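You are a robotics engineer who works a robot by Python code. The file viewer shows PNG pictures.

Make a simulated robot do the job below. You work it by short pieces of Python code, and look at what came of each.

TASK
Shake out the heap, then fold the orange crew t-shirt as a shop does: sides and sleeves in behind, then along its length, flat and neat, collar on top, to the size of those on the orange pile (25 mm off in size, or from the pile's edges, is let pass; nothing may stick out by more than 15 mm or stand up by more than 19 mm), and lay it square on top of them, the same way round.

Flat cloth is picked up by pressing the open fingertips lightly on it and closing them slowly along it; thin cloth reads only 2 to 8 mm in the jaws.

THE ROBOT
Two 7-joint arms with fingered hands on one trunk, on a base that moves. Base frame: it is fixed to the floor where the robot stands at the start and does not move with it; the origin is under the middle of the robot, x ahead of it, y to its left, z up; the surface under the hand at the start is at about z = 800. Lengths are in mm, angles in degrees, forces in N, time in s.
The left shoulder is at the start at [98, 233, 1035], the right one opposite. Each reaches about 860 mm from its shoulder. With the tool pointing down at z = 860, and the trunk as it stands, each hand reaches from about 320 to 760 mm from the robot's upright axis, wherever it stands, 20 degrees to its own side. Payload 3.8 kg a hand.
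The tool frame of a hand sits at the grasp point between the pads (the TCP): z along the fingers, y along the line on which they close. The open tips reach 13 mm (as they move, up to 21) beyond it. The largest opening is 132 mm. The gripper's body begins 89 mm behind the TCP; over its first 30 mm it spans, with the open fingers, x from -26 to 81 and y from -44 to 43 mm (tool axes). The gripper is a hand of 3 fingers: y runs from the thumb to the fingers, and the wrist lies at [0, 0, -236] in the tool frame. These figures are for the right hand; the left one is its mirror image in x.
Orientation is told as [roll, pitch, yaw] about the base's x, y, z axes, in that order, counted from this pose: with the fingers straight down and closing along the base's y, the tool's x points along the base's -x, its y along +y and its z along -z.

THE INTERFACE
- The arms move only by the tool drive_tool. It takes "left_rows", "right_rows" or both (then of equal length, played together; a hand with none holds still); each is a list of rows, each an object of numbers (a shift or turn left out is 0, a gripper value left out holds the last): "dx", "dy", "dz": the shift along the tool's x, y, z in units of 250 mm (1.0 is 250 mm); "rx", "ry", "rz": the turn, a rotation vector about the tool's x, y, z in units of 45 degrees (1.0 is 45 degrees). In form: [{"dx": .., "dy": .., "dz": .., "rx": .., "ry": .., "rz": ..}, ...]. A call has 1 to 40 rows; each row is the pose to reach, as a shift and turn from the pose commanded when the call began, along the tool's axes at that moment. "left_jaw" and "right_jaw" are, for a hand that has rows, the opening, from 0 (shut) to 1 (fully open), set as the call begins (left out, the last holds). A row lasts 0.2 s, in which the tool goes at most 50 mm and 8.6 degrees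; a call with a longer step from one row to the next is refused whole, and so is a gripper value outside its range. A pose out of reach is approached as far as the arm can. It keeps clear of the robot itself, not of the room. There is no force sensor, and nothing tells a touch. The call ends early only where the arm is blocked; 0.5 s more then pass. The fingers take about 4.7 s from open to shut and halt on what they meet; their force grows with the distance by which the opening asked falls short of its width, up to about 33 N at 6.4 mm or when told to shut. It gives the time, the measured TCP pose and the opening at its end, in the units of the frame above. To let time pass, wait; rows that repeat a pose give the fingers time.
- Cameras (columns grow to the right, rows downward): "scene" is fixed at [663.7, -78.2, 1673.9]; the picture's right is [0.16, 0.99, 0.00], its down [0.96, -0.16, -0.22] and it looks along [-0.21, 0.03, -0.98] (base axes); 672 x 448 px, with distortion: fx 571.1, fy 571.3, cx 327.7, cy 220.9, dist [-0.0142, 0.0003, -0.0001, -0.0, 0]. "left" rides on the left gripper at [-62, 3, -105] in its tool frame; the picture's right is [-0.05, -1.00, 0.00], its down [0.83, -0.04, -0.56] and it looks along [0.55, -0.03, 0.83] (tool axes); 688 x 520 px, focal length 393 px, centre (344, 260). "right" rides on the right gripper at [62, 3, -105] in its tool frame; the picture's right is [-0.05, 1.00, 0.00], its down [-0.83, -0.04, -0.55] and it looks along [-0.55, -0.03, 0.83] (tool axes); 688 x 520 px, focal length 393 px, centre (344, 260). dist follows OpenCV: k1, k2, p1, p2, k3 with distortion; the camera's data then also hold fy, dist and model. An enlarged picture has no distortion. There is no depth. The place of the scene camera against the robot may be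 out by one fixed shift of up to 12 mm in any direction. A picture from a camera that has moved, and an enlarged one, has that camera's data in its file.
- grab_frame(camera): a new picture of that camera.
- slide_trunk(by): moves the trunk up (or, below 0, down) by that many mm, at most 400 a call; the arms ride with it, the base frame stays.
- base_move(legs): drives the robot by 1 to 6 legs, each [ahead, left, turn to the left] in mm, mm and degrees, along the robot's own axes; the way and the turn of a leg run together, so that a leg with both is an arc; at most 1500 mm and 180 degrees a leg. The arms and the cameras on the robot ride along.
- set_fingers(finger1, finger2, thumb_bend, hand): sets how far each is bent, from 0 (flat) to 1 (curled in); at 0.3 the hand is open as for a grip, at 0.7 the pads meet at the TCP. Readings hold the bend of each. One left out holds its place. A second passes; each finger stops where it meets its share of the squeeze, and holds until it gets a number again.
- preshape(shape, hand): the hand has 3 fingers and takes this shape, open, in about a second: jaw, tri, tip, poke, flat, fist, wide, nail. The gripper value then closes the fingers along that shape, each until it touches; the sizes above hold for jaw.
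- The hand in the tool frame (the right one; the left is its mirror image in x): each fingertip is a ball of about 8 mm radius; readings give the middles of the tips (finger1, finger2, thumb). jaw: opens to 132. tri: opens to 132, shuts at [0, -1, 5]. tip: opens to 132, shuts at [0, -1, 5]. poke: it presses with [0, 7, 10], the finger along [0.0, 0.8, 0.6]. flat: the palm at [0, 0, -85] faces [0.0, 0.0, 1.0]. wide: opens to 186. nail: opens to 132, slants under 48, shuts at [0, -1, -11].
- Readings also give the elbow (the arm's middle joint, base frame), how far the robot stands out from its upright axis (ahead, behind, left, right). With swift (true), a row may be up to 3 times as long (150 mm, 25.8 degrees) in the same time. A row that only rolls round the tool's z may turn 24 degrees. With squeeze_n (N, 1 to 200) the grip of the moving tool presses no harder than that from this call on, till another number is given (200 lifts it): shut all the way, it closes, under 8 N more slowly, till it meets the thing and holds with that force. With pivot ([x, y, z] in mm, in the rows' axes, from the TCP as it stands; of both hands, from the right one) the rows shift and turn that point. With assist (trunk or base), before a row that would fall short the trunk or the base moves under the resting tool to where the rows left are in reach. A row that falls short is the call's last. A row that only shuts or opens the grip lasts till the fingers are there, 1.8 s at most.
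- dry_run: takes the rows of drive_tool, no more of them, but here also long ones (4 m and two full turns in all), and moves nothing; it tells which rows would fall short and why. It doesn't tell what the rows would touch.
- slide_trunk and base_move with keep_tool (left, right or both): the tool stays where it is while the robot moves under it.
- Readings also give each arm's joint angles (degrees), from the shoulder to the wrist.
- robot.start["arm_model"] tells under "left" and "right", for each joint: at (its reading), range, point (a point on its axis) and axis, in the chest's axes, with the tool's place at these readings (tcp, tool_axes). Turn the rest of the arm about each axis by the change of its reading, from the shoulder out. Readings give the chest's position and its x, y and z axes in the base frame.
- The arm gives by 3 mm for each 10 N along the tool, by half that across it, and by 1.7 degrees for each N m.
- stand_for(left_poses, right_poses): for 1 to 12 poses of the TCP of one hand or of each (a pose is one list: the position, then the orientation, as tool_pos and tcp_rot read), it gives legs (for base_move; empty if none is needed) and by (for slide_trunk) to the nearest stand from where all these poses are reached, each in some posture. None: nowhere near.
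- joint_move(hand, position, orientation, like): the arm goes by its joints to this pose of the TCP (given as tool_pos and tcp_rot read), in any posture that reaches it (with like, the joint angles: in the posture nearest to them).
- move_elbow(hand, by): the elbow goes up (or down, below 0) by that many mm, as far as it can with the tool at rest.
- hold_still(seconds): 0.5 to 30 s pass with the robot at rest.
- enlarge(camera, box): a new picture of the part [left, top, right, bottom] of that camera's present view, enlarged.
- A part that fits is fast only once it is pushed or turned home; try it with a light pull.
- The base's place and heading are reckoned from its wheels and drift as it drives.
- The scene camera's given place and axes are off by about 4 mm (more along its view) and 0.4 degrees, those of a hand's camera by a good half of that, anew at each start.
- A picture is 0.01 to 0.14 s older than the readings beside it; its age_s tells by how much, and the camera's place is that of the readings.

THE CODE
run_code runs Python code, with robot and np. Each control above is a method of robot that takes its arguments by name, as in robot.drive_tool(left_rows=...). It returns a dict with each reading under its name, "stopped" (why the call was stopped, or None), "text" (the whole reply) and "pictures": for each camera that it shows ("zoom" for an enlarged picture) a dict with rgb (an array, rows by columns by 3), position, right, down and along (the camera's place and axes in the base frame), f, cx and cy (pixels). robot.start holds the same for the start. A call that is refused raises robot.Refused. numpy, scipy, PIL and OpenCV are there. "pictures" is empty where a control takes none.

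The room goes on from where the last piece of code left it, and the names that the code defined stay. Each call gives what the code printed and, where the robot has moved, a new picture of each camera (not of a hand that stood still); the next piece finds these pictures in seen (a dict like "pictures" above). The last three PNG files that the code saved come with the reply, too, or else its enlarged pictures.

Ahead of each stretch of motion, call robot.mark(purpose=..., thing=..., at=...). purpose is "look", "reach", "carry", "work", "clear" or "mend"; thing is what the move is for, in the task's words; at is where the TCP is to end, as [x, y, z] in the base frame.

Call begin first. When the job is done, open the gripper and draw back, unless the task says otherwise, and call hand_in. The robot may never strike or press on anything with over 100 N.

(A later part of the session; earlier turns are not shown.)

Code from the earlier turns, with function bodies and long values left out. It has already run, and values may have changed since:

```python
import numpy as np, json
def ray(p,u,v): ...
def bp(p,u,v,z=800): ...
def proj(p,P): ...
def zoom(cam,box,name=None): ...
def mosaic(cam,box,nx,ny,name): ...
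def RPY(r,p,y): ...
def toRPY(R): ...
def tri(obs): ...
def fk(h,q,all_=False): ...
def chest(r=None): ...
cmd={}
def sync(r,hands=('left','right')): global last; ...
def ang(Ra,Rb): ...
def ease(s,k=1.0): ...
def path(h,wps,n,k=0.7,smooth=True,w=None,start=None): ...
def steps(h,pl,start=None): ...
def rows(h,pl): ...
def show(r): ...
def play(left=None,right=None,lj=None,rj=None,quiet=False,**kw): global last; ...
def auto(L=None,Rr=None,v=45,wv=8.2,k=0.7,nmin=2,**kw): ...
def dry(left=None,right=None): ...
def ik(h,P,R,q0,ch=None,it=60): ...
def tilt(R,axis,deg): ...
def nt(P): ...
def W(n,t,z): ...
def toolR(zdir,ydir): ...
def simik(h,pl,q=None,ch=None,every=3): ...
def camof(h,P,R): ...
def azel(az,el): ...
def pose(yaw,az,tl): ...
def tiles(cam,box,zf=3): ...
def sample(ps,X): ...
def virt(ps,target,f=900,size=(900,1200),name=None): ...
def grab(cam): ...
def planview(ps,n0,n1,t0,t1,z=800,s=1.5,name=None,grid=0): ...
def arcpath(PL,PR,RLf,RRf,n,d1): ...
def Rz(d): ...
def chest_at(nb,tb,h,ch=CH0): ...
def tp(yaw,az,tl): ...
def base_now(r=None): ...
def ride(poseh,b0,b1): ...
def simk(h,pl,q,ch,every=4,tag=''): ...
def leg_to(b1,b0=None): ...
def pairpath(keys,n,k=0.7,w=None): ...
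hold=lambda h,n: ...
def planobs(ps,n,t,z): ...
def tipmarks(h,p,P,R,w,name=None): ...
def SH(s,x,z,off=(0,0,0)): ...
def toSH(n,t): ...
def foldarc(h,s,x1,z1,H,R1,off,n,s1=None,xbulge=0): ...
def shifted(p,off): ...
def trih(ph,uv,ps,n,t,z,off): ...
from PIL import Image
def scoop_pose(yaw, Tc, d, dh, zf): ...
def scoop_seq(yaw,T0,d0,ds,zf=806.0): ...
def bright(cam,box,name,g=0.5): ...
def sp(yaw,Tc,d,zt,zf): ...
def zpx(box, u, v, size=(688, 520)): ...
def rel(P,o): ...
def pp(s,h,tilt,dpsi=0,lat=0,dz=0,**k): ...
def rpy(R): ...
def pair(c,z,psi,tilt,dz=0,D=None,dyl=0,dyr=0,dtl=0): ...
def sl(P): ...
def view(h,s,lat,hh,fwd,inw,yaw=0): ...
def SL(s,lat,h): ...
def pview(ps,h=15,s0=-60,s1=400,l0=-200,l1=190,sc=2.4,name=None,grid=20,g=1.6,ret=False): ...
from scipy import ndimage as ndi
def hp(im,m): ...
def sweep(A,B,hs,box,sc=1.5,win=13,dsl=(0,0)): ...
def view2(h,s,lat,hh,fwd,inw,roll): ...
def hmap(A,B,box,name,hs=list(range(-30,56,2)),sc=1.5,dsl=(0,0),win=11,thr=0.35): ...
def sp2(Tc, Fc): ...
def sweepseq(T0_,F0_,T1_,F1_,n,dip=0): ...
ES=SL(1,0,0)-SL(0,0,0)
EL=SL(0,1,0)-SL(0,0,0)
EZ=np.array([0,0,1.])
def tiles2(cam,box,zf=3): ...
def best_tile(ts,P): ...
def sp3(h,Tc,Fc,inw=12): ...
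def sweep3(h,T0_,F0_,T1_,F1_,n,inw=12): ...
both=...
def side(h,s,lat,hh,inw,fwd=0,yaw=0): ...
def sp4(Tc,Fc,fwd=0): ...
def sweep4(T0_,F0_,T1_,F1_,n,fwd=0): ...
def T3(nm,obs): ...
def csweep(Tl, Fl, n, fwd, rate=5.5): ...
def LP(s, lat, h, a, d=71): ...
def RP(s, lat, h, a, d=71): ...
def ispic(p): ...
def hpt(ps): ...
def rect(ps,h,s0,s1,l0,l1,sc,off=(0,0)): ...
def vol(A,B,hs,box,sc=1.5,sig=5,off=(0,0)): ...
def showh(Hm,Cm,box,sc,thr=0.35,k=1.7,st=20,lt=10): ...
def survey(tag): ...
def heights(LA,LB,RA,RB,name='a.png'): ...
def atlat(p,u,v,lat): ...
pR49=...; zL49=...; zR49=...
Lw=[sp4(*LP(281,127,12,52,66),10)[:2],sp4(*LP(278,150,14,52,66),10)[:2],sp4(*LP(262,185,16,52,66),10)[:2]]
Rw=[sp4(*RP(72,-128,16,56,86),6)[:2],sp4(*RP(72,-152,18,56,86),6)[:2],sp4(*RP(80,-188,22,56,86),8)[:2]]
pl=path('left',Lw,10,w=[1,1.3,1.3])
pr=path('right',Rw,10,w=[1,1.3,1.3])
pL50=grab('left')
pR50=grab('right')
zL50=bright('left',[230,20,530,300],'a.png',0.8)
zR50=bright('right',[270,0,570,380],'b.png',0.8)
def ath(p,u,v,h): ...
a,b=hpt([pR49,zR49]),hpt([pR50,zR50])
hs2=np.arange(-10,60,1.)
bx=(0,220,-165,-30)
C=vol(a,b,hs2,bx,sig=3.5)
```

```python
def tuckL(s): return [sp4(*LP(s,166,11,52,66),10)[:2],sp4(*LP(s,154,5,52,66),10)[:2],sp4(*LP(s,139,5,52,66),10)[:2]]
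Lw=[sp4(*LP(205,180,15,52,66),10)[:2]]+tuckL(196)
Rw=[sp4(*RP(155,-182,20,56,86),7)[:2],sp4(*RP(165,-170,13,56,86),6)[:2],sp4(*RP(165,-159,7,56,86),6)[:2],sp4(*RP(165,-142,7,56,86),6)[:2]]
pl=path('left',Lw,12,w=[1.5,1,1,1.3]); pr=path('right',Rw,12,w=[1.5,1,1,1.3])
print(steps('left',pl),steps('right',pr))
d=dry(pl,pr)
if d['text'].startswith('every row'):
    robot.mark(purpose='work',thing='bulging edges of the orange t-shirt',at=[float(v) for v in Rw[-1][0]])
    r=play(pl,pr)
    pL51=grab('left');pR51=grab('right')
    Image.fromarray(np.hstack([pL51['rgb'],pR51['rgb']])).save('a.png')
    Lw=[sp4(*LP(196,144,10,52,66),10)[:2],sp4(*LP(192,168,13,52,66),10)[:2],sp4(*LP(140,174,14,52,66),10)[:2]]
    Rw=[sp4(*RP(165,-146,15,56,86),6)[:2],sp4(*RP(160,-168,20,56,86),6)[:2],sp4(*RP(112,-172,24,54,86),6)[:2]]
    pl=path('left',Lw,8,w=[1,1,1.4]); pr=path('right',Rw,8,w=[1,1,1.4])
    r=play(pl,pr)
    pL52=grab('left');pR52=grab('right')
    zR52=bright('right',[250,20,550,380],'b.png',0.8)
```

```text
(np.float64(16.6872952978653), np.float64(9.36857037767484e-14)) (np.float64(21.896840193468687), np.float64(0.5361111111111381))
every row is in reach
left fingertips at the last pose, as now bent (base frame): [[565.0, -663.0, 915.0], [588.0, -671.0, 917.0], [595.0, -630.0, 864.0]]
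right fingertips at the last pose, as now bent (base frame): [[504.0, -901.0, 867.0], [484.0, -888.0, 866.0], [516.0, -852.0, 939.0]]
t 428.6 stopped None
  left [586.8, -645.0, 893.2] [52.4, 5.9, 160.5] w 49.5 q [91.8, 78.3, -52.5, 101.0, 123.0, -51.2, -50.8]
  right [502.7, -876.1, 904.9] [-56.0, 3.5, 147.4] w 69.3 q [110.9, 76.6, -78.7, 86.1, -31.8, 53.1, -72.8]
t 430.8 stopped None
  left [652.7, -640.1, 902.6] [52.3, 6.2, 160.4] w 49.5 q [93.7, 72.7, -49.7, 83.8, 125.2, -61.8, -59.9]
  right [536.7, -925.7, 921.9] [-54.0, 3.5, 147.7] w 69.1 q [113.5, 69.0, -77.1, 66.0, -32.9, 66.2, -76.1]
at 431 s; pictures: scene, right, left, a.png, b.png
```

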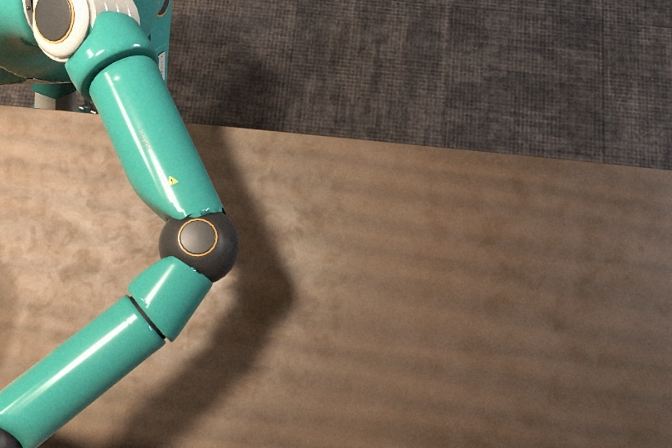

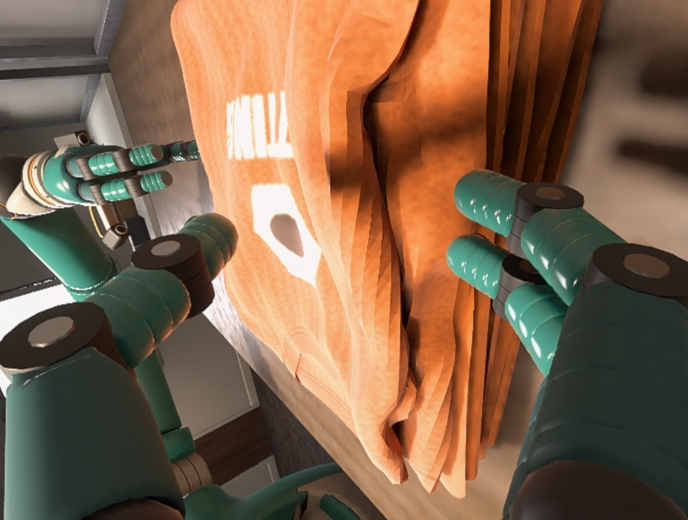

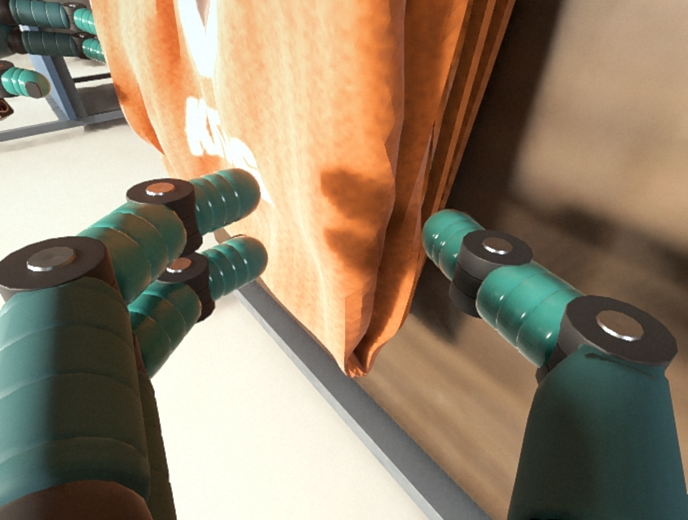

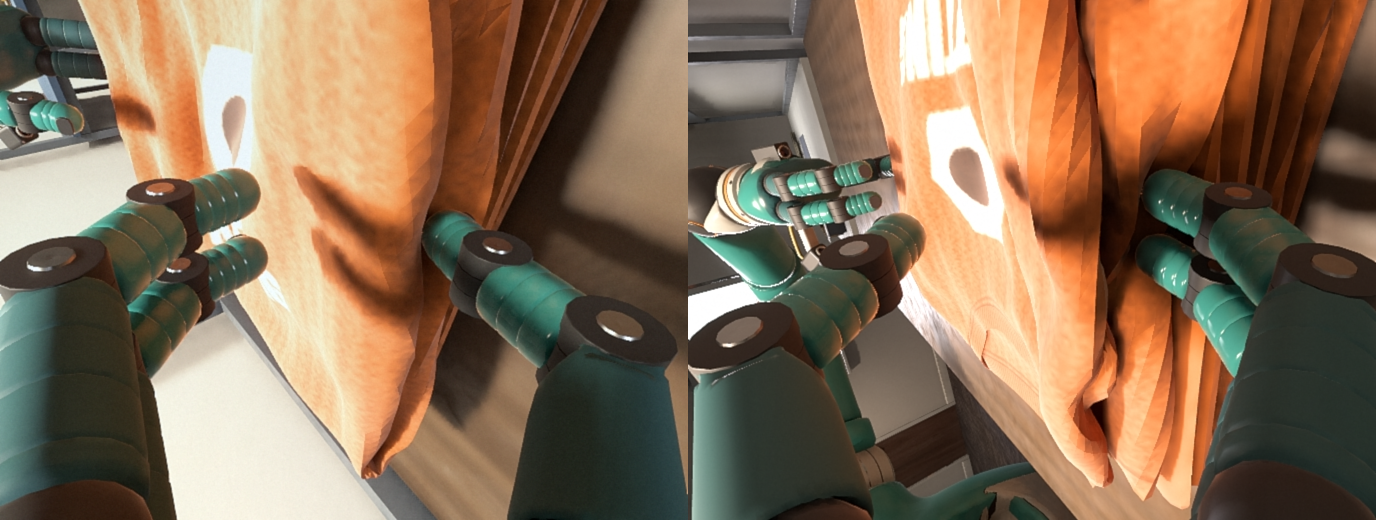

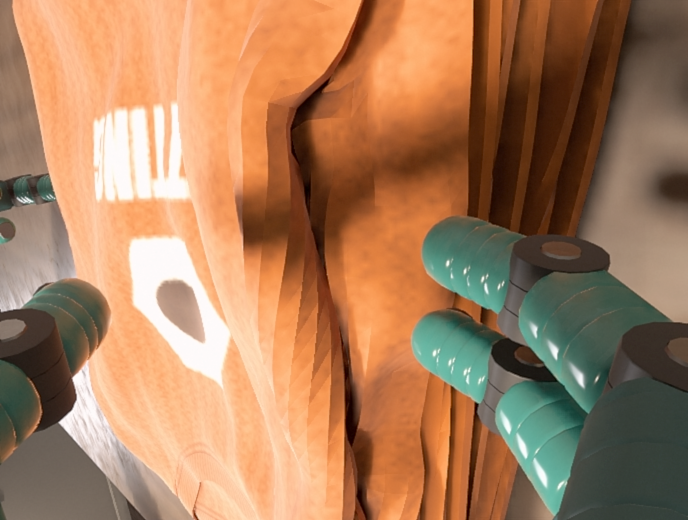

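```python
T3('kink low',[(zR50,243,240),(zR52,292,125)]); T3('kink up',[(zR50,215,240),(zR52,268,104)]); T3('flap ruck',[(zR50,278,240),(zR52,338,116)])
T3('K corner',[(zR50,95,205),(zR52,96,110)]); T3('hex',[(zR50,122,308),(zR52,131,238)])
for nm,pts in [('lid lower',[(355,20),(335,70),(300,165),(312,230),(325,285),(345,350),(352,420)]),('lid upper',[(243,130),(243,220),(250,290),(275,400)])]:
    print(nm); 
    for u,v in pts: print('   ',[ath(zR52,u,v,h) for h in(10,18,26,34)])
for (u,v) in[(473,30),(469,150),(455,300),(422,420),(422,490)]: print('Rb',[ath(zR52,u,v,h) for h in(-6,-2,2)])
for (u,v) in[(470,5),(447,85),(435,125),(432,170),(424,260),(412,305),(385,345),(365,372)]: print('Lb',[ath(pL52,u,v,h) for h in(-6,-2,2)])
for (u,v) in[(402,20),(404,110),(394,190),(380,260),(368,325),(354,350)]: print('Llid lower',[atlat(pL52,u,v,l).tolist() for l in(140,144)])
```

```text
kink low [ 82. -96.  11.] [0.6 0.6]
kink up [  73. -120.   37.] [0.4 0.4]
flap ruck [  79. -115.    9.] [0.3 0.3]
K corner [82. 28. 25.] [0.1 0.1]
hex [143.  29.  18.] [0.2 0.2]
lid lower
    [[56.1, -122.1, 10.0], [56.5, -130.4, 18.0], [56.8, -138.7, 26.0], [57.2, -147.0, 34.0]]
    [[67.4, -114.8, 10.0], [66.9, -123.6, 18.0], [66.5, -132.4, 26.0], [66.1, -141.3, 34.0]]
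    [[94.0, -99.0, 10.0], [91.7, -108.9, 18.0], [89.4, -118.8, 26.0], [87.1, -128.7, 34.0]]
    [[113.5, -104.3, 10.0], [109.9, -113.9, 18.0], [106.2, -123.4, 26.0], [102.6, -133.0, 34.0]]
    [[130.6, -110.6, 10.0], [125.8, -119.7, 18.0], [120.9, -128.8, 26.0], [116.1, -137.9, 34.0]]
    [[150.7, -120.4, 10.0], [144.5, -128.9, 18.0], [138.2, -137.3, 26.0], [132.0, -145.7, 34.0]]
    [[176.6, -124.5, 10.0], [168.6, -132.6, 18.0], [160.5, -140.8, 26.0], [152.5, -148.9, 34.0]]
lid upper
    [[85.7, -68.2, 10.0], [84.0, -80.3, 18.0], [82.3, -92.3, 26.0], [80.6, -104.4, 34.0]]
    [[117.9, -64.2, 10.0], [113.9, -76.5, 18.0], [110.0, -88.9, 26.0], [106.0, -101.2, 34.0]]
    [[145.8, -65.7, 10.0], [139.9, -77.9, 18.0], [134.0, -90.2, 26.0], [128.1, -102.4, 34.0]]
    [[191.1, -79.0, 10.0], [182.1, -90.3, 18.0], [173.0, -101.6, 26.0], [163.9, -112.9, 34.0]]
Rb [[60.0, -145.5, -6.0], [60.0, -148.5, -2.0], [60.0, -151.4, 2.0]]
Rb [[87.0, -148.1, -6.0], [86.2, -151.0, -2.0], [85.4, -153.8, 2.0]]
Rb [[128.5, -149.0, -6.0], [126.4, -151.8, -2.0], [124.4, -154.6, 2.0]]
Rb [[174.8, -141.4, -6.0], [171.3, -144.5, -2.0], [167.8, -147.6, 2.0]]
Rb [[203.6, -144.3, -6.0], [199.2, -147.2, -2.0], [194.9, -150.2, 2.0]]
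Lb [[196.6, 148.3, -6.0], [197.4, 151.2, -2.0], [198.3, 154.2, 2.0]]
Lb [[174.3, 146.6, -6.0], [175.9, 149.6, -2.0], [177.6, 152.7, 2.0]]
Lb [[160.4, 145.4, -6.0], [162.5, 148.4, -2.0], [164.7, 151.5, 2.0]]
Lb [[144.1, 148.5, -6.0], [146.9, 151.4, -2.0], [149.7, 154.4, 2.0]]
Lb [[103.1, 155.3, -6.0], [107.4, 158.0, -2.0], [111.7, 160.7, 2.0]]
Lb [[72.6, 155.3, -6.0], [78.1, 158.0, -2.0], [83.5, 160.7, 2.0]]
Lb [[25.2, 144.3, -6.0], [32.4, 147.4, -2.0], [39.6, 150.5, 2.0]]
Lb [[-21.5, 132.3, -6.0], [-12.6, 135.9, -2.0], [-3.6, 139.4, 2.0]]
Llid lower [[192.9, 140.0, 11.7], [194.1, 144.0, 15.8]]
Llid lower [[166.1, 140.0, 5.1], [168.5, 144.0, 9.5]]
Llid lower [[134.1, 140.0, 3.5], [137.9, 144.0, 8.0]]
Llid lower [[97.1, 140.0, 5.2], [102.6, 144.0, 9.6]]
Llid lower [[49.6, 140.0, 6.5], [57.3, 144.0, 10.8]]
Llid lower [[33.1, 140.0, 14.7], [41.5, 144.0, 18.6]]
at 431 s; pictures: none, as the robot has not moved
```

```python
q=lambda s,l,h: sp4(*LP(s,l,h,52,66),10)[:2]
robot.mark(purpose='work',thing='bulging left edge of the orange t-shirt',at=[float(v) for v in q(72,138,6)[0]])
pl=path('left',[q(130,166,10),q(128,156,5),q(128,139,5.5)],7,w=[1,1,1.4])
pl+=path('left',[q(128,144,10),q(122,170,13),q(80,174,12),q(72,166,9),q(72,157,5),q(72,138,6)],15,w=[1,1,1.1,0.8,0.8,1.6],start=pl[-1])
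print(steps('left',pl))
d=dry(pl,None)
if d['text'].startswith('every row'):
    r=play(pl,None)
    pL53=grab('left')
    pl=path('left',[q(72,143,11),q(74,168,14),q(120,186,26)],7,w=[1,1,1.3])
    r=play(pl,None)
    pL54=grab('left'); pR54=grab('right')
    Image.fromarray(np.hstack([pL53['rgb'],pR54['rgb']])).save('a.png')
```

```text
(np.float64(25.649695460182613), np.float64(7.852420885645693e-14))
every row is in reach
left fingertips at the last pose, as now bent (base frame): [[675.0, -721.0, 916.0], [698.0, -729.0, 918.0], [705.0, -688.0, 865.0]]
t 435.6 stopped None
  left [696.4, -702.9, 894.3] [52.3, 6.1, 160.6] w 50.4 q [102.3, 58.5, -53.8, 62.2, 122.9, -66.5, -65.5]
  right [536.5, -925.6, 921.6] [-54.0, 3.4, 147.6] w 69.1 q [114.8, 69.4, -79.3, 66.3, -31.4, 65.7, -76.6]
t 437.4 stopped None
  left [675.6, -638.0, 914.4] [52.2, 6.2, 160.6] w 50.6 q [97.5, 71.4, -51.5, 77.0, 127.0, -65.3, -62.7]
  right [536.4, -925.4, 921.5] [-54.0, 3.5, 147.6] w 69.1 q [114.9, 69.4, -79.3, 66.4, -31.4, 65.7, -76.6]
at 437 s; pictures: scene, left, a.png
```

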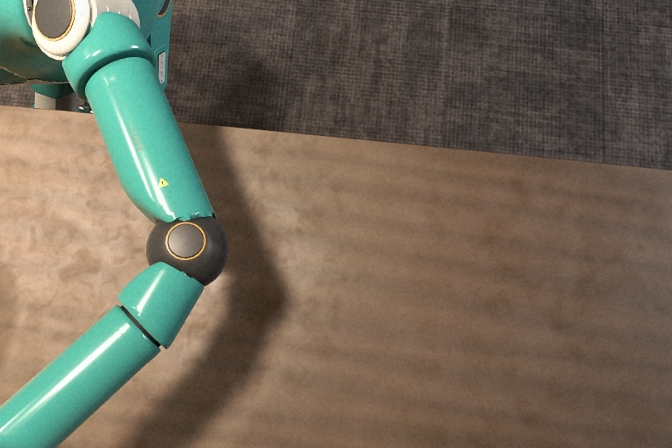

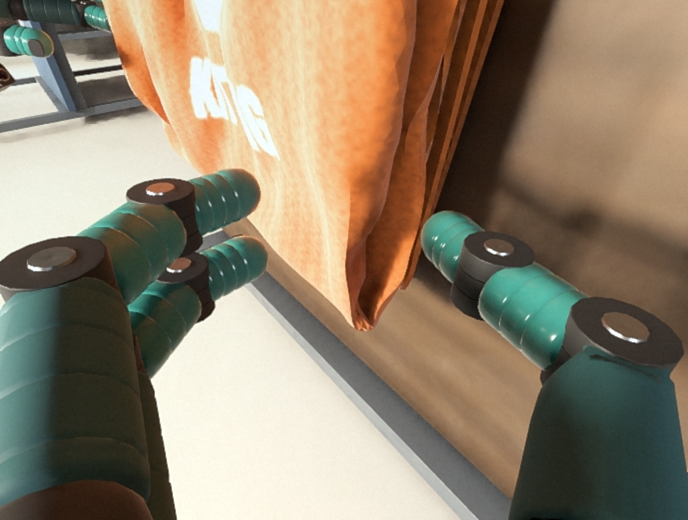

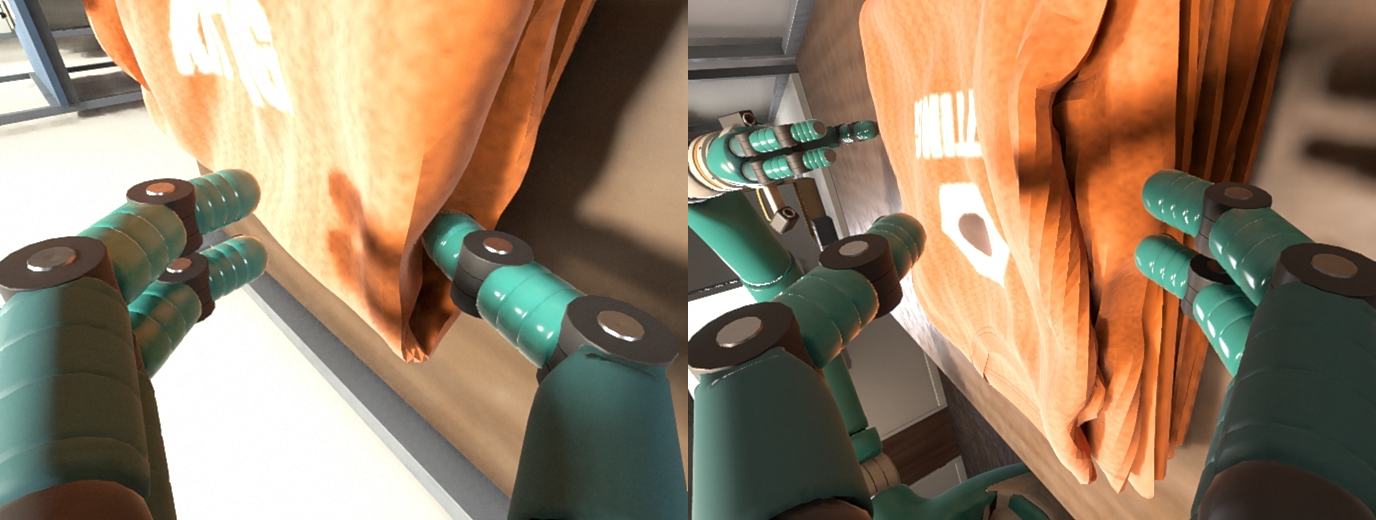

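```python
SA=(side('left',225,108,200,10,-6),side('right',85,-120,200,10,6))
SB=((SA[0][0]+EL*55-EZ*5,SA[0][1]),(SA[1][0]-EL*55-EZ*5,SA[1][1]))
pl=path('left',[side('left',150,165,115,38,5),SA[0]],11,w=[1,1.6]); pr=path('right',[side('right',105,-160,125,38,6),SA[1]],11,w=[1,1.6])
print(steps('left',pl),steps('right',pr))
def survey2(tag):
    globals()['tL'+tag]=tiles('left',[130,0,560,460],3); globals()['tR'+tag]=tiles('right',[130,0,560,460],3)
d=dry(pl+[SB[0]],pr+[SB[1]])
if d['text'].startswith('every row'):
    robot.mark(purpose='look',thing='orange t-shirt',at=[float(v) for v in SB[1][0]])
    r=play(pl,pr,lj=100,rj=100); survey2('55')
    r=play(path('left',[SB[0]],3),path('right',[SB[1]],3)); survey2('56')
    print(sl(np.array(tL55[0]['position'])),sl(np.array(tL56[0]['position'])),sl(np.array(tR55[0]['position'])),sl(np.array(tR56[0]['position'])))
    both(tL56,tR56,'pv.png',h=8,s0=-40,s1=400)
    res=heights(tL55,tL56,tR55,tR56,'b.png'); Image.open('b.png').save('b.png')
```

```text
(np.float64(23.82286362302067), np.float64(5.918781770303096)) (np.float64(17.5557135035709), np.float64(5.561265095567852))
right hand would fall short: row 11 (row 11: the arm is stretched; short by 4.0 mm and 1.0 degrees; another posture of the arm reaches the last pose; with assist the robot looks for a place from which the rows are in reach)
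left fingertips at the last pose, as now bent (base frame): [[554.0, -620.0, 1057.0], [576.0, -630.0, 1054.0], [595.0, -567.0, 1045.0]]
right fingertips at the last pose, as now bent (base frame): [[542.0, -1004.0, 1044.0], [520.0, -992.0, 1041.0], [570.0, -922.0, 1058.0]]
at 437 s; pictures: scene
```

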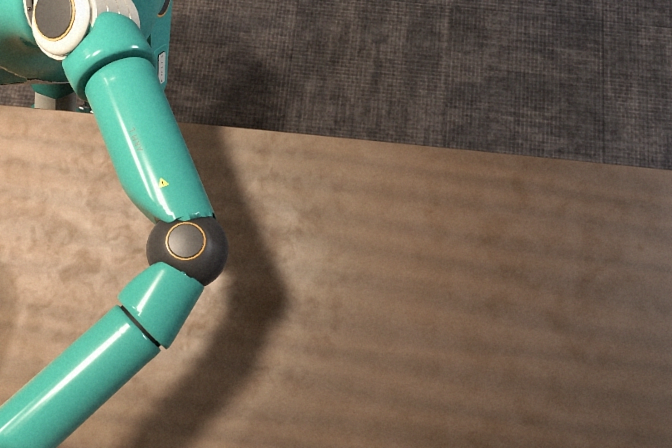

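```python
SA=(side('left',225,108,185,12,-6),side('right',105,-114,175,14,15))
SB=((SA[0][0]+EL*52-EZ*5,SA[0][1]),(SA[1][0]-EL*52-EZ*5,SA[1][1]))
pl=path('left',[side('left',150,165,115,38,5),SA[0]],10,w=[1,1.6]); pr=path('right',[side('right',108,-155,120,38,10),SA[1]],10,w=[1,1.6])
print(steps('left',pl),steps('right',pr))
d=dry(pl+[SB[0]],pr+[SB[1]])
if d['text'].startswith('every row'):
    robot.mark(purpose='look',thing='orange t-shirt',at=[float(v) for v in SB[1][0]])
    r=play(pl,pr,lj=100,rj=100); survey2('55')
    r=play(path('left',[SB[0]],3),path('right',[SB[1]],3)); survey2('56')
    print(sl(np.array(tL55[0]['position'])),sl(np.array(tL56[0]['position'])),sl(np.array(tR55[0]['position'])),sl(np.array(tR56[0]['position'])))
    both(tL56,tR56,'pv.png',h=8,s0=-40,s1=400)
    res=heights(tL55,tL56,tR55,tR56,'b.png'); Image.open('b.png').save('b.png')
```

```text
(np.float64(24.199653676207436), np.float64(6.049145627736321)) (np.float64(16.967647232005902), np.float64(5.416628891863855))
every row is in reach
left fingertips at the last pose, as now bent (base frame): [[553.0, -623.0, 1043.0], [575.0, -633.0, 1040.0], [593.0, -570.0, 1029.0]]
right fingertips at the last pose, as now bent (base frame): [[529.0, -986.0, 1018.0], [509.0, -975.0, 1012.0], [556.0, -905.0, 1036.0]]
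t 439.8 stopped None
  left [554.9, -644.5, 1045.1] [11.8, -5.9, 152.1] w 96.6 q [136.0, 55.9, -67.6, 72.1, 116.7, -107.3, -33.8]
  right [559.8, -897.6, 1034.5] [-14.0, 14.6, 150.5] w 96.4 q [146.8, 55.0, -95.2, 62.5, -62.0, 80.7, -52.1]
t 440.9 stopped None
  left [579.1, -599.3, 1039.5] [11.9, -5.9, 152.0] w 96.6 q [135.2, 62.9, -69.4, 74.8, 117.9, -107.6, -38.5]
  right [535.5, -943.5, 1030.2] [-14.1, 14.7, 150.6] w 96.4 q [145.4, 61.2, -94.6, 64.4, -62.6, 81.6, -56.4]
[276. 127. 294.] [275. 179. 288.] [  71. -144.  288.] [  71. -196.  284.]
off 0 0.81 table -69.0 0.86
off 0 0.77 table -70.0 0.93
pct 10,50,75,90,99,99.9 [ 1.5 16.5 24.  30.  37.5 42. ]
at 441 s; pictures: scene, right, left, pv.png, b.png
```

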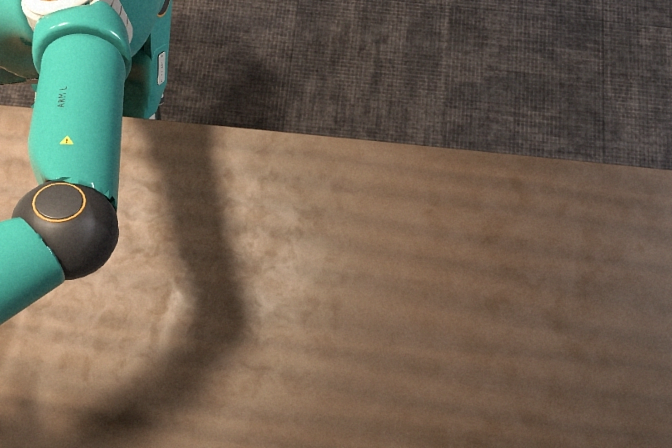

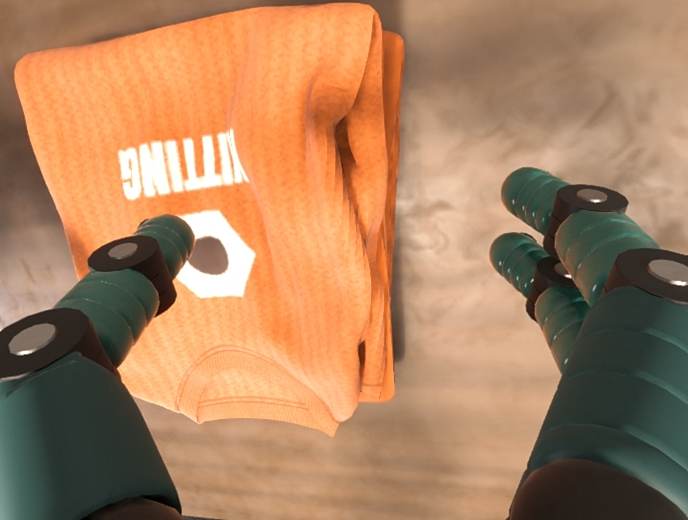

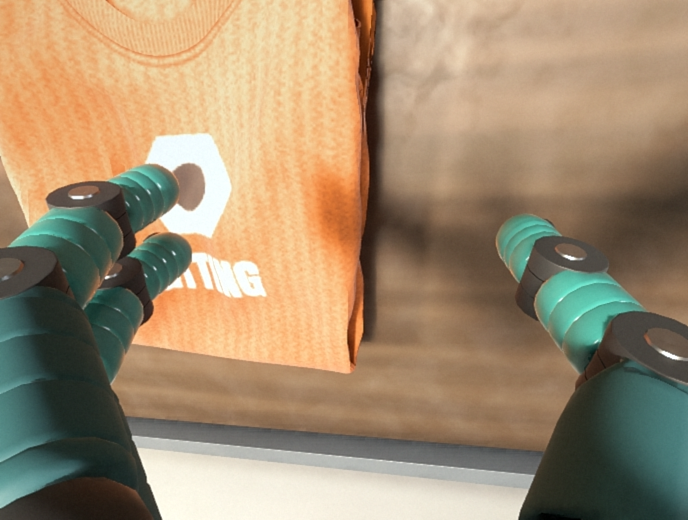

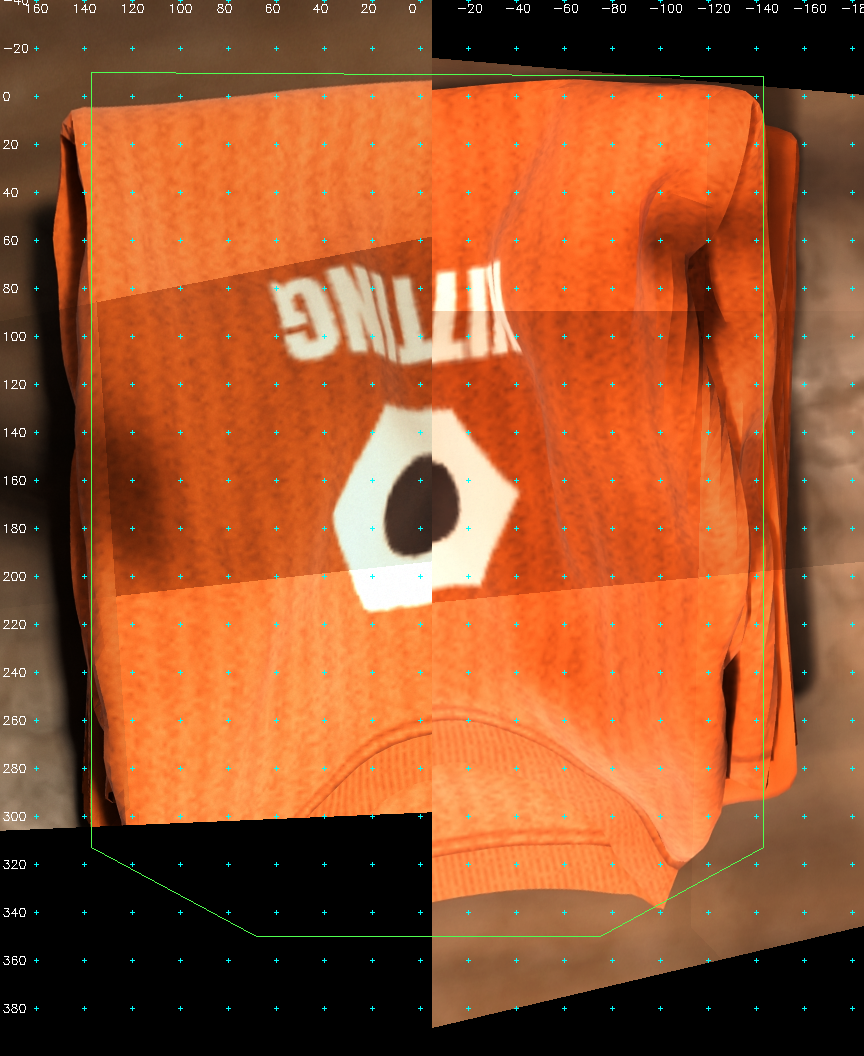

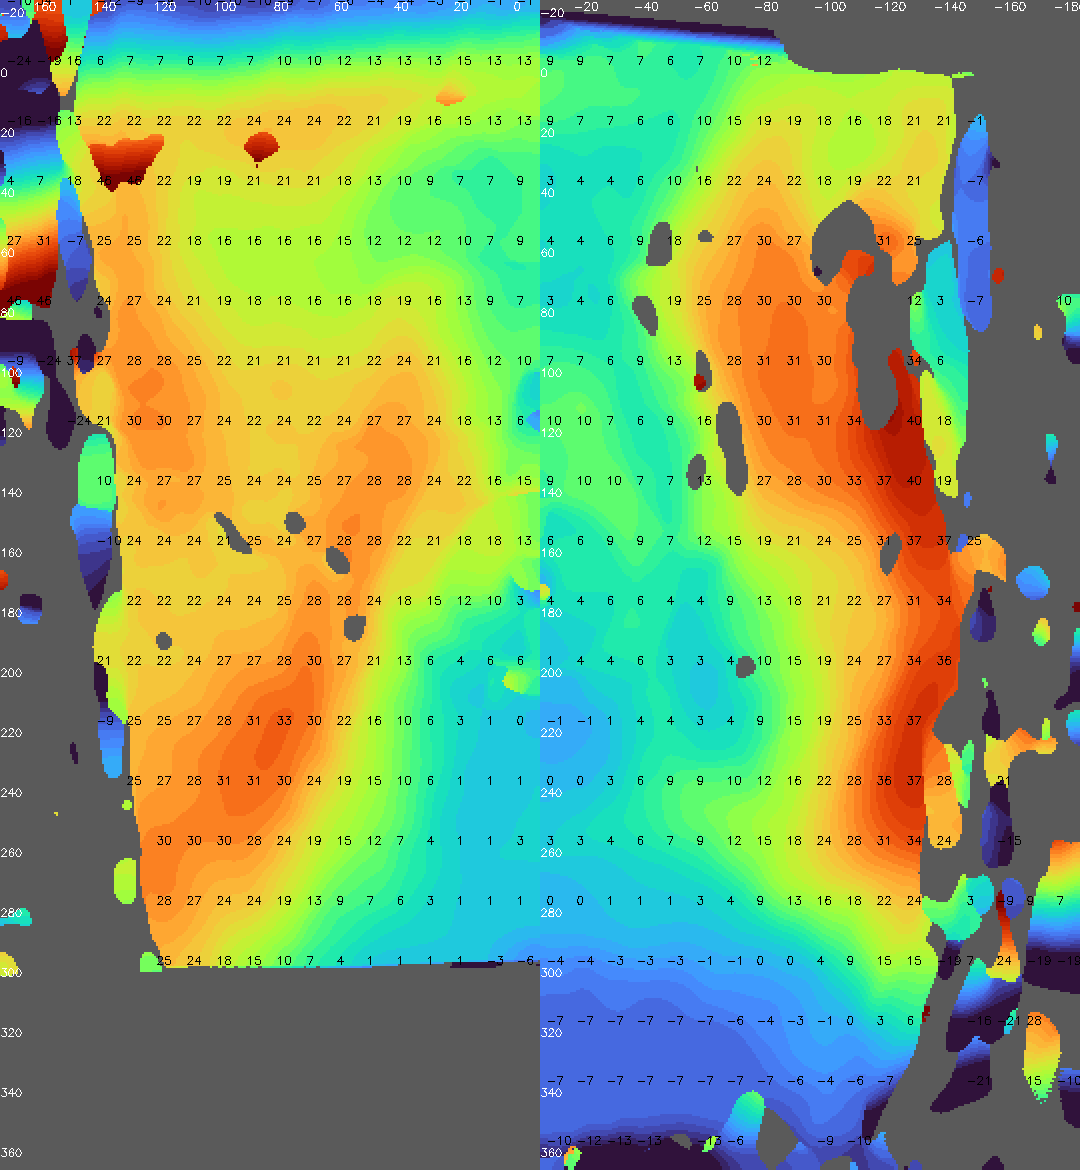

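```python
Lw=[side('left',228,108,80,7,3),side('left',228,104,23,5,3)]
Rw=[sp4(*RP(105,-178,55,45,70),8)[:2],sp4(*RP(105,-146,25,54,66),6)[:2]]
pl=path('left',Lw,16,w=[1.8,1]); pr=path('right',Rw,16,w=[1.8,1])
print(steps('left',pl),steps('right',pr))
d=dry(pl,pr)
if d['text'].startswith('every row'):
    robot.mark(purpose='work',thing='top layer of the orange t-shirt',at=[float(v) for v in Rw[-1][0]])
    r=play(pl,pr,lj=28,rj=50)
    for h in('left','right'): print(h,(np.array(r[h+'_tool_pos'])-cmd[h][0]).round(1))
    pL57=grab('left');pR57=grab('right')
    zR57=bright('right',[220,20,520,380],'b.png',0.8)
```

```text
(np.float64(14.232618608474347), np.float64(1.3311239472113507)) (np.float64(10.855524124439), np.float64(4.1892248561783685))
every row is in reach
left fingertips at the last pose, as now bent (base frame): [[513.0, -693.0, 881.0], [534.0, -704.0, 883.0], [578.0, -595.0, 874.0]]
right fingertips at the last pose, as now bent (base frame): [[548.0, -945.0, 865.0], [528.0, -932.0, 864.0], [570.0, -878.0, 960.0]]
t 444.6 stopped None
  left [550.8, -647.1, 883.1] [5.2, 3.2, 152.6] w 28.4 q [124.1, 60.0, -75.3, 97.2, 101.0, -87.5, -24.1]
  right [552.0, -911.7, 913.9] [-54.2, 3.5, 147.7] w 49.9 q [114.4, 66.4, -79.1, 64.9, -32.0, 64.2, -76.3]
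left [ 0.6 -0.2  0.1]
right [ 1.  -0.3 -0.5]
at 445 s; pictures: scene, right, left, b.png
```

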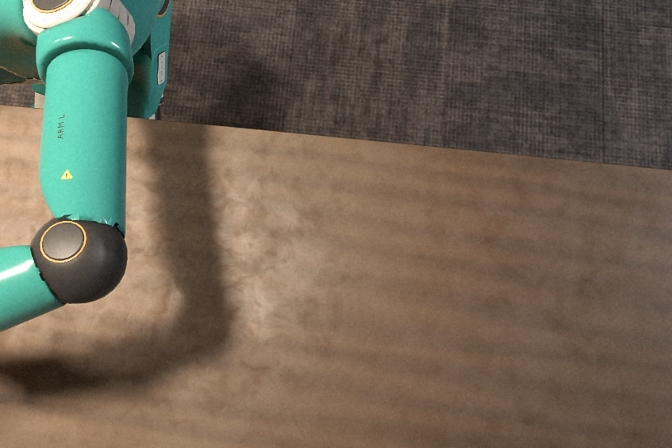

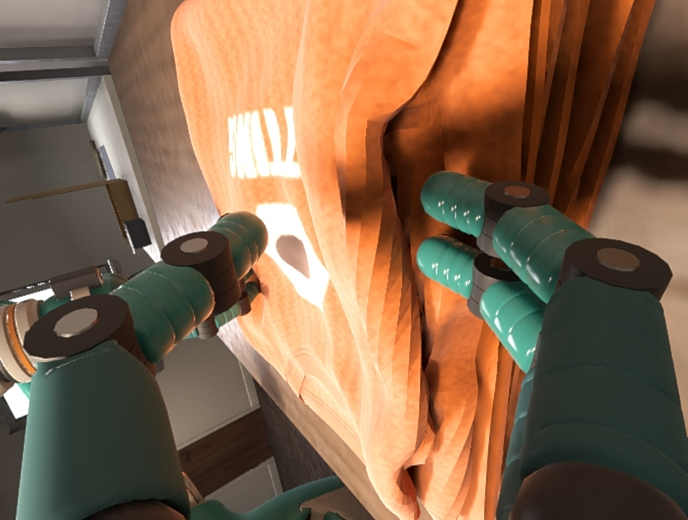

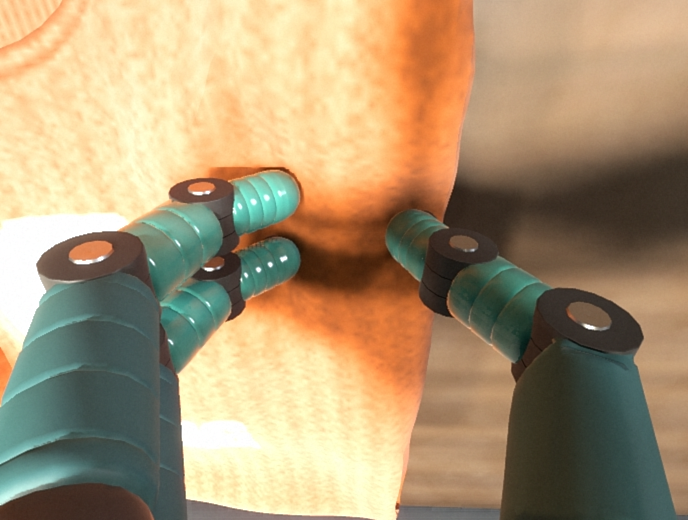

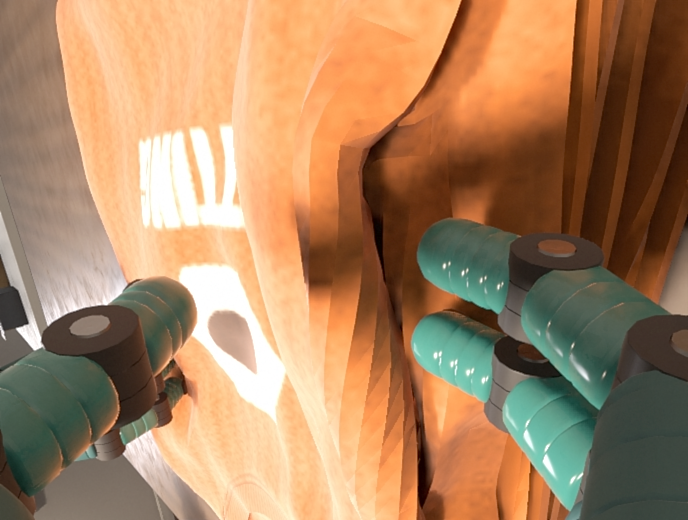

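```python
print(sl(np.array(pR57['position'])))
T3('kink up',[(zR50,215,240),(zR52,268,104),(zR57,341,147)]); T3('kink low',[(zR50,243,240),(zR52,292,125),(zR57,366,160)])
for u,v in[(341,147),(365,148),(363,190),(375,250),(385,300),(400,350),(340,250),(340,300),(310,230)]: print((u,v),[atlat(zR57,u,v,l).tolist() for l in(-105,-115,-125,-135)])
Image.fromarray(np.hstack([pview(tR55,30,30,280,-175,-50,4,'a.png',g=1.2,grid=10),pview(tR56,30,30,280,-175,-50,4,'a.png',g=1.2,grid=10)])).save('a.png')
```

```text
[  54. -222.  117.]
kink up [  73. -122.   38.] [0.7 0.3 0.5]
kink low [  81. -103.   15.] [1.2 0.8 1.1]
(341, 147) [[76.3, -105.0, 23.9], [74.4, -115.0, 31.9], [72.5, -125.0, 39.8], [70.6, -135.0, 47.8]]
(365, 148) [[77.6, -105.0, 16.0], [75.6, -115.0, 24.6], [73.5, -125.0, 33.3], [71.5, -135.0, 41.9]]
(363, 190) [[88.2, -105.0, 16.8], [85.3, -115.0, 25.3], [82.3, -125.0, 33.9], [79.4, -135.0, 42.5]]
(375, 250) [[105.8, -105.0, 12.4], [101.4, -115.0, 21.3], [96.9, -125.0, 30.3], [92.5, -135.0, 39.2]]
(385, 300) [[122.5, -105.0, 8.3], [116.6, -115.0, 17.6], [110.7, -125.0, 26.9], [104.9, -135.0, 36.2]]
(400, 350) [[142.1, -105.0, 1.4], [134.5, -115.0, 11.3], [127.0, -125.0, 21.2], [119.4, -135.0, 31.1]]
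(340, 250) [[102.9, -105.0, 25.1], [98.7, -115.0, 32.9], [94.5, -125.0, 40.8], [90.3, -135.0, 48.6]]
(340, 300) [[117.5, -105.0, 25.5], [112.0, -115.0, 33.3], [106.6, -125.0, 41.2], [101.2, -135.0, 49.0]]
(310, 230) [[95.3, -105.0, 34.7], [91.8, -115.0, 41.7], [88.2, -125.0, 48.7], [84.7, -135.0, 55.8]]
at 445 s; pictures: a.png
```

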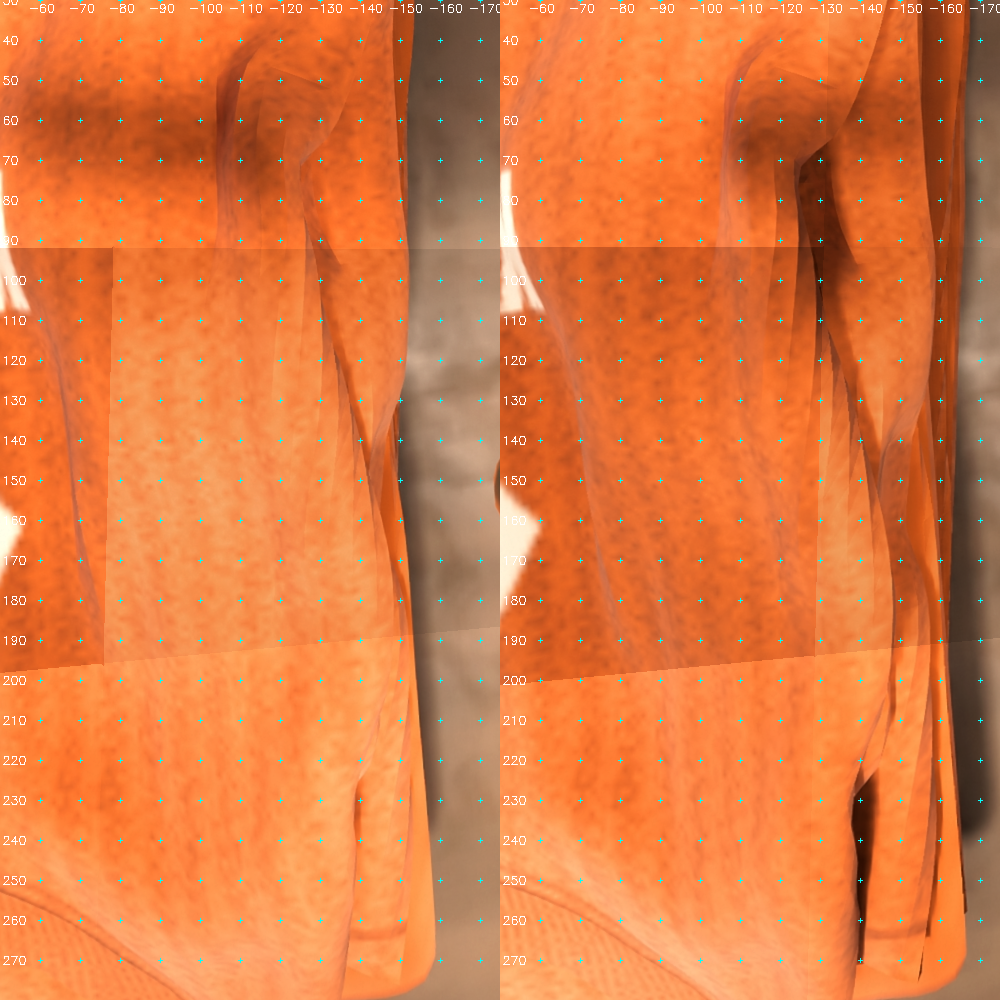

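```python
qr=lambda s,l,h,d=66,a=54: sp4(*RP(s,l,h,a,d),6)[:2]
Lw=[side('left',226,104,62,5,3),side('left',135,92,66,5,3),side('left',125,88,52,5,3)]
pl=path('left',Lw,9,w=[1,1.5,0.6]); pr=path('right',[qr(93,-137,20),qr(92,-120,20)],9,w=[1,1.2])
d=dry(pl+[side('left',124,88,22,3,3)],pr+[pr[-1]])
if d['text'].startswith('every row'):
    robot.mark(purpose='reach',thing='right edge of the top layer of the orange t-shirt',at=[float(v) for v in pr[-1][0]])
    r=play(pl[:3],pr[:3],quiet=True); r=play(pl[3:],pr[3:],lj=56,quiet=True)
    pR58=grab('right')
    Rk=[RP(92,-120,20,54,66),RP(92,-118,23,54,20)]
    pr=csweep([k[0] for k in Rk],[k[1] for k in Rk],12,6)
    pl=path('left',[side('left',124,88,22,3,3)],6); pl+=[pl[-1]]*6
    r=play(pl,pr,rj=0)
    print(r['right_fingertips'],(np.array(r['left_tool_pos'])-cmd['left'][0]).round(1))
    pR59=grab('right'); Image.fromarray(np.hstack([pR58['rgb'],pR59['rgb']])).save('a.png')
```

```text
every row is in reach
left fingertips at the last pose, as now bent (base frame): [[615.0, -723.0, 877.0], [636.0, -735.0, 878.0], [646.0, -690.0, 876.0]]
right fingertips at the last pose, as now bent (base frame): [[579.0, -915.0, 880.0], [558.0, -902.0, 879.0], [586.0, -874.0, 934.0]]
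t 450.1 stopped None
  left [636.1, -709.1, 882.1] [2.8, 2.8, 152.5] w 55.4 q [126.5, 43.8, -77.7, 62.2, 98.4, -91.4, -42.8]
  right [570.3, -905.1, 893.7] [-54.1, 3.5, 147.7] w 0.0 q [113.1, 62.2, -78.6, 60.7, -32.8, 63.8, -77.7]
[[11.6, 5.9, 6.6], [-11.6, 5.5, 6.4], [0.5, -9.8, 4.7]] [ 0.9 -0.1  0.1]
at 450 s; pictures: scene, right, left, a.png
```

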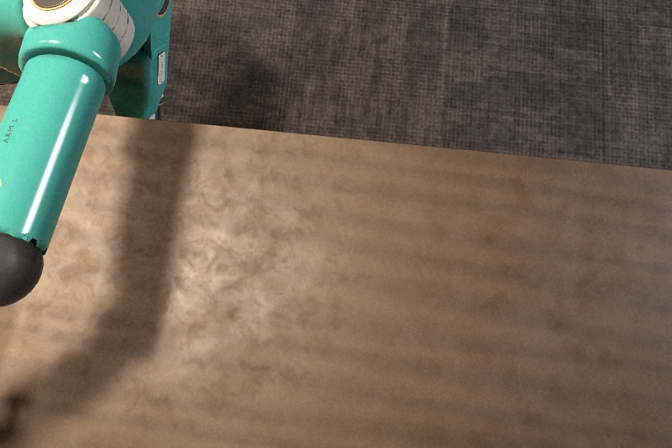

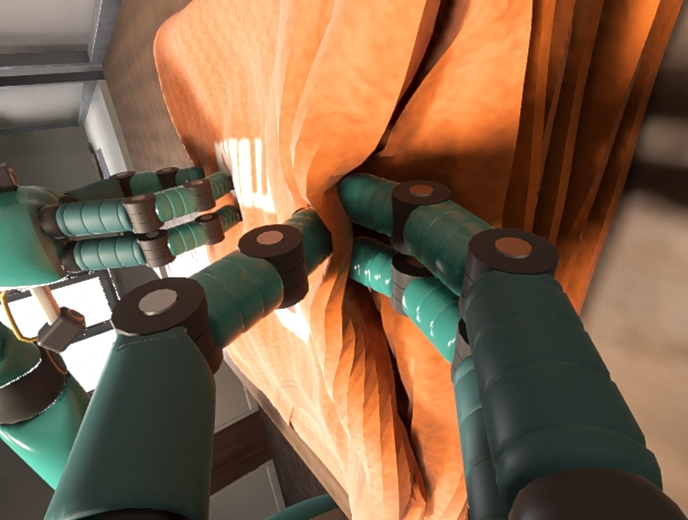

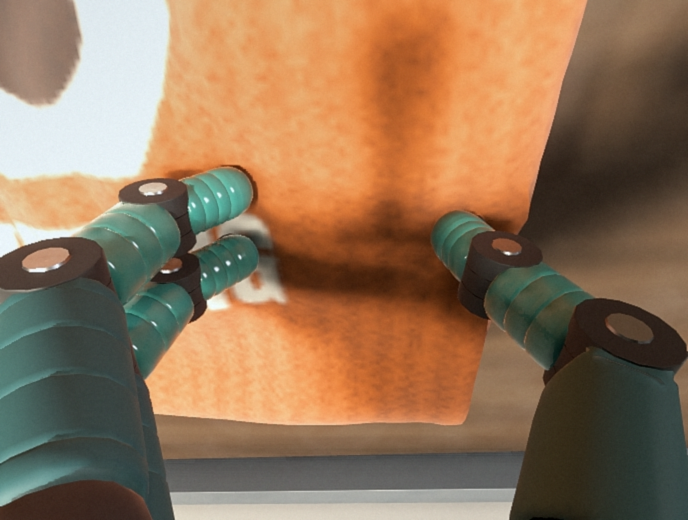

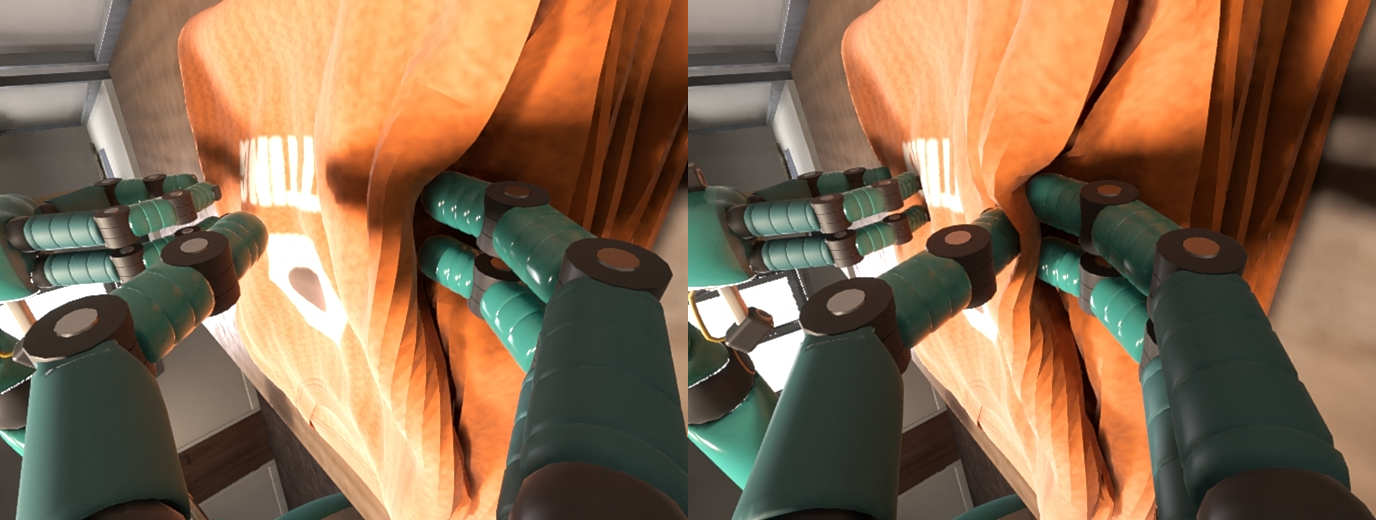

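```python
R1=sp4(*RP(92,-131,23,57,20),6)[:2]; R2=sp4(*RP(92,-142,17,60,20),6)[:2]
pr=path('right',[R1,R2],7)
d=dry(None,pr)
if d['text'].startswith('every row'):
    robot.mark(purpose='work',thing='right edge of the top layer of the orange t-shirt',at=[float(v) for v in R2[0]])
    r=play(None,pr); print(r['right_fingertips'])
    pR60=grab('right')
```

```text
every row is in reach
right fingertips at the last pose, as now bent (base frame): [[570.0, -932.0, 880.0], [550.0, -919.0, 879.0], [563.0, -919.0, 894.0]]
t 451.9 stopped None
  left [636.2, -709.0, 882.0] [2.9, 2.8, 152.5] w 55.2 q [126.4, 43.8, -77.7, 62.2, 98.4, -91.4, -42.8]
  right [558.9, -926.4, 888.4] [-59.9, 3.0, 147.4] w 0.0 q [107.8, 63.3, -74.5, 57.6, -27.8, 66.6, -83.8]
[[11.6, 5.9, 6.6], [-11.6, 5.5, 6.4], [0.5, -9.8, 4.7]]
at 452 s; pictures: scene, right
```

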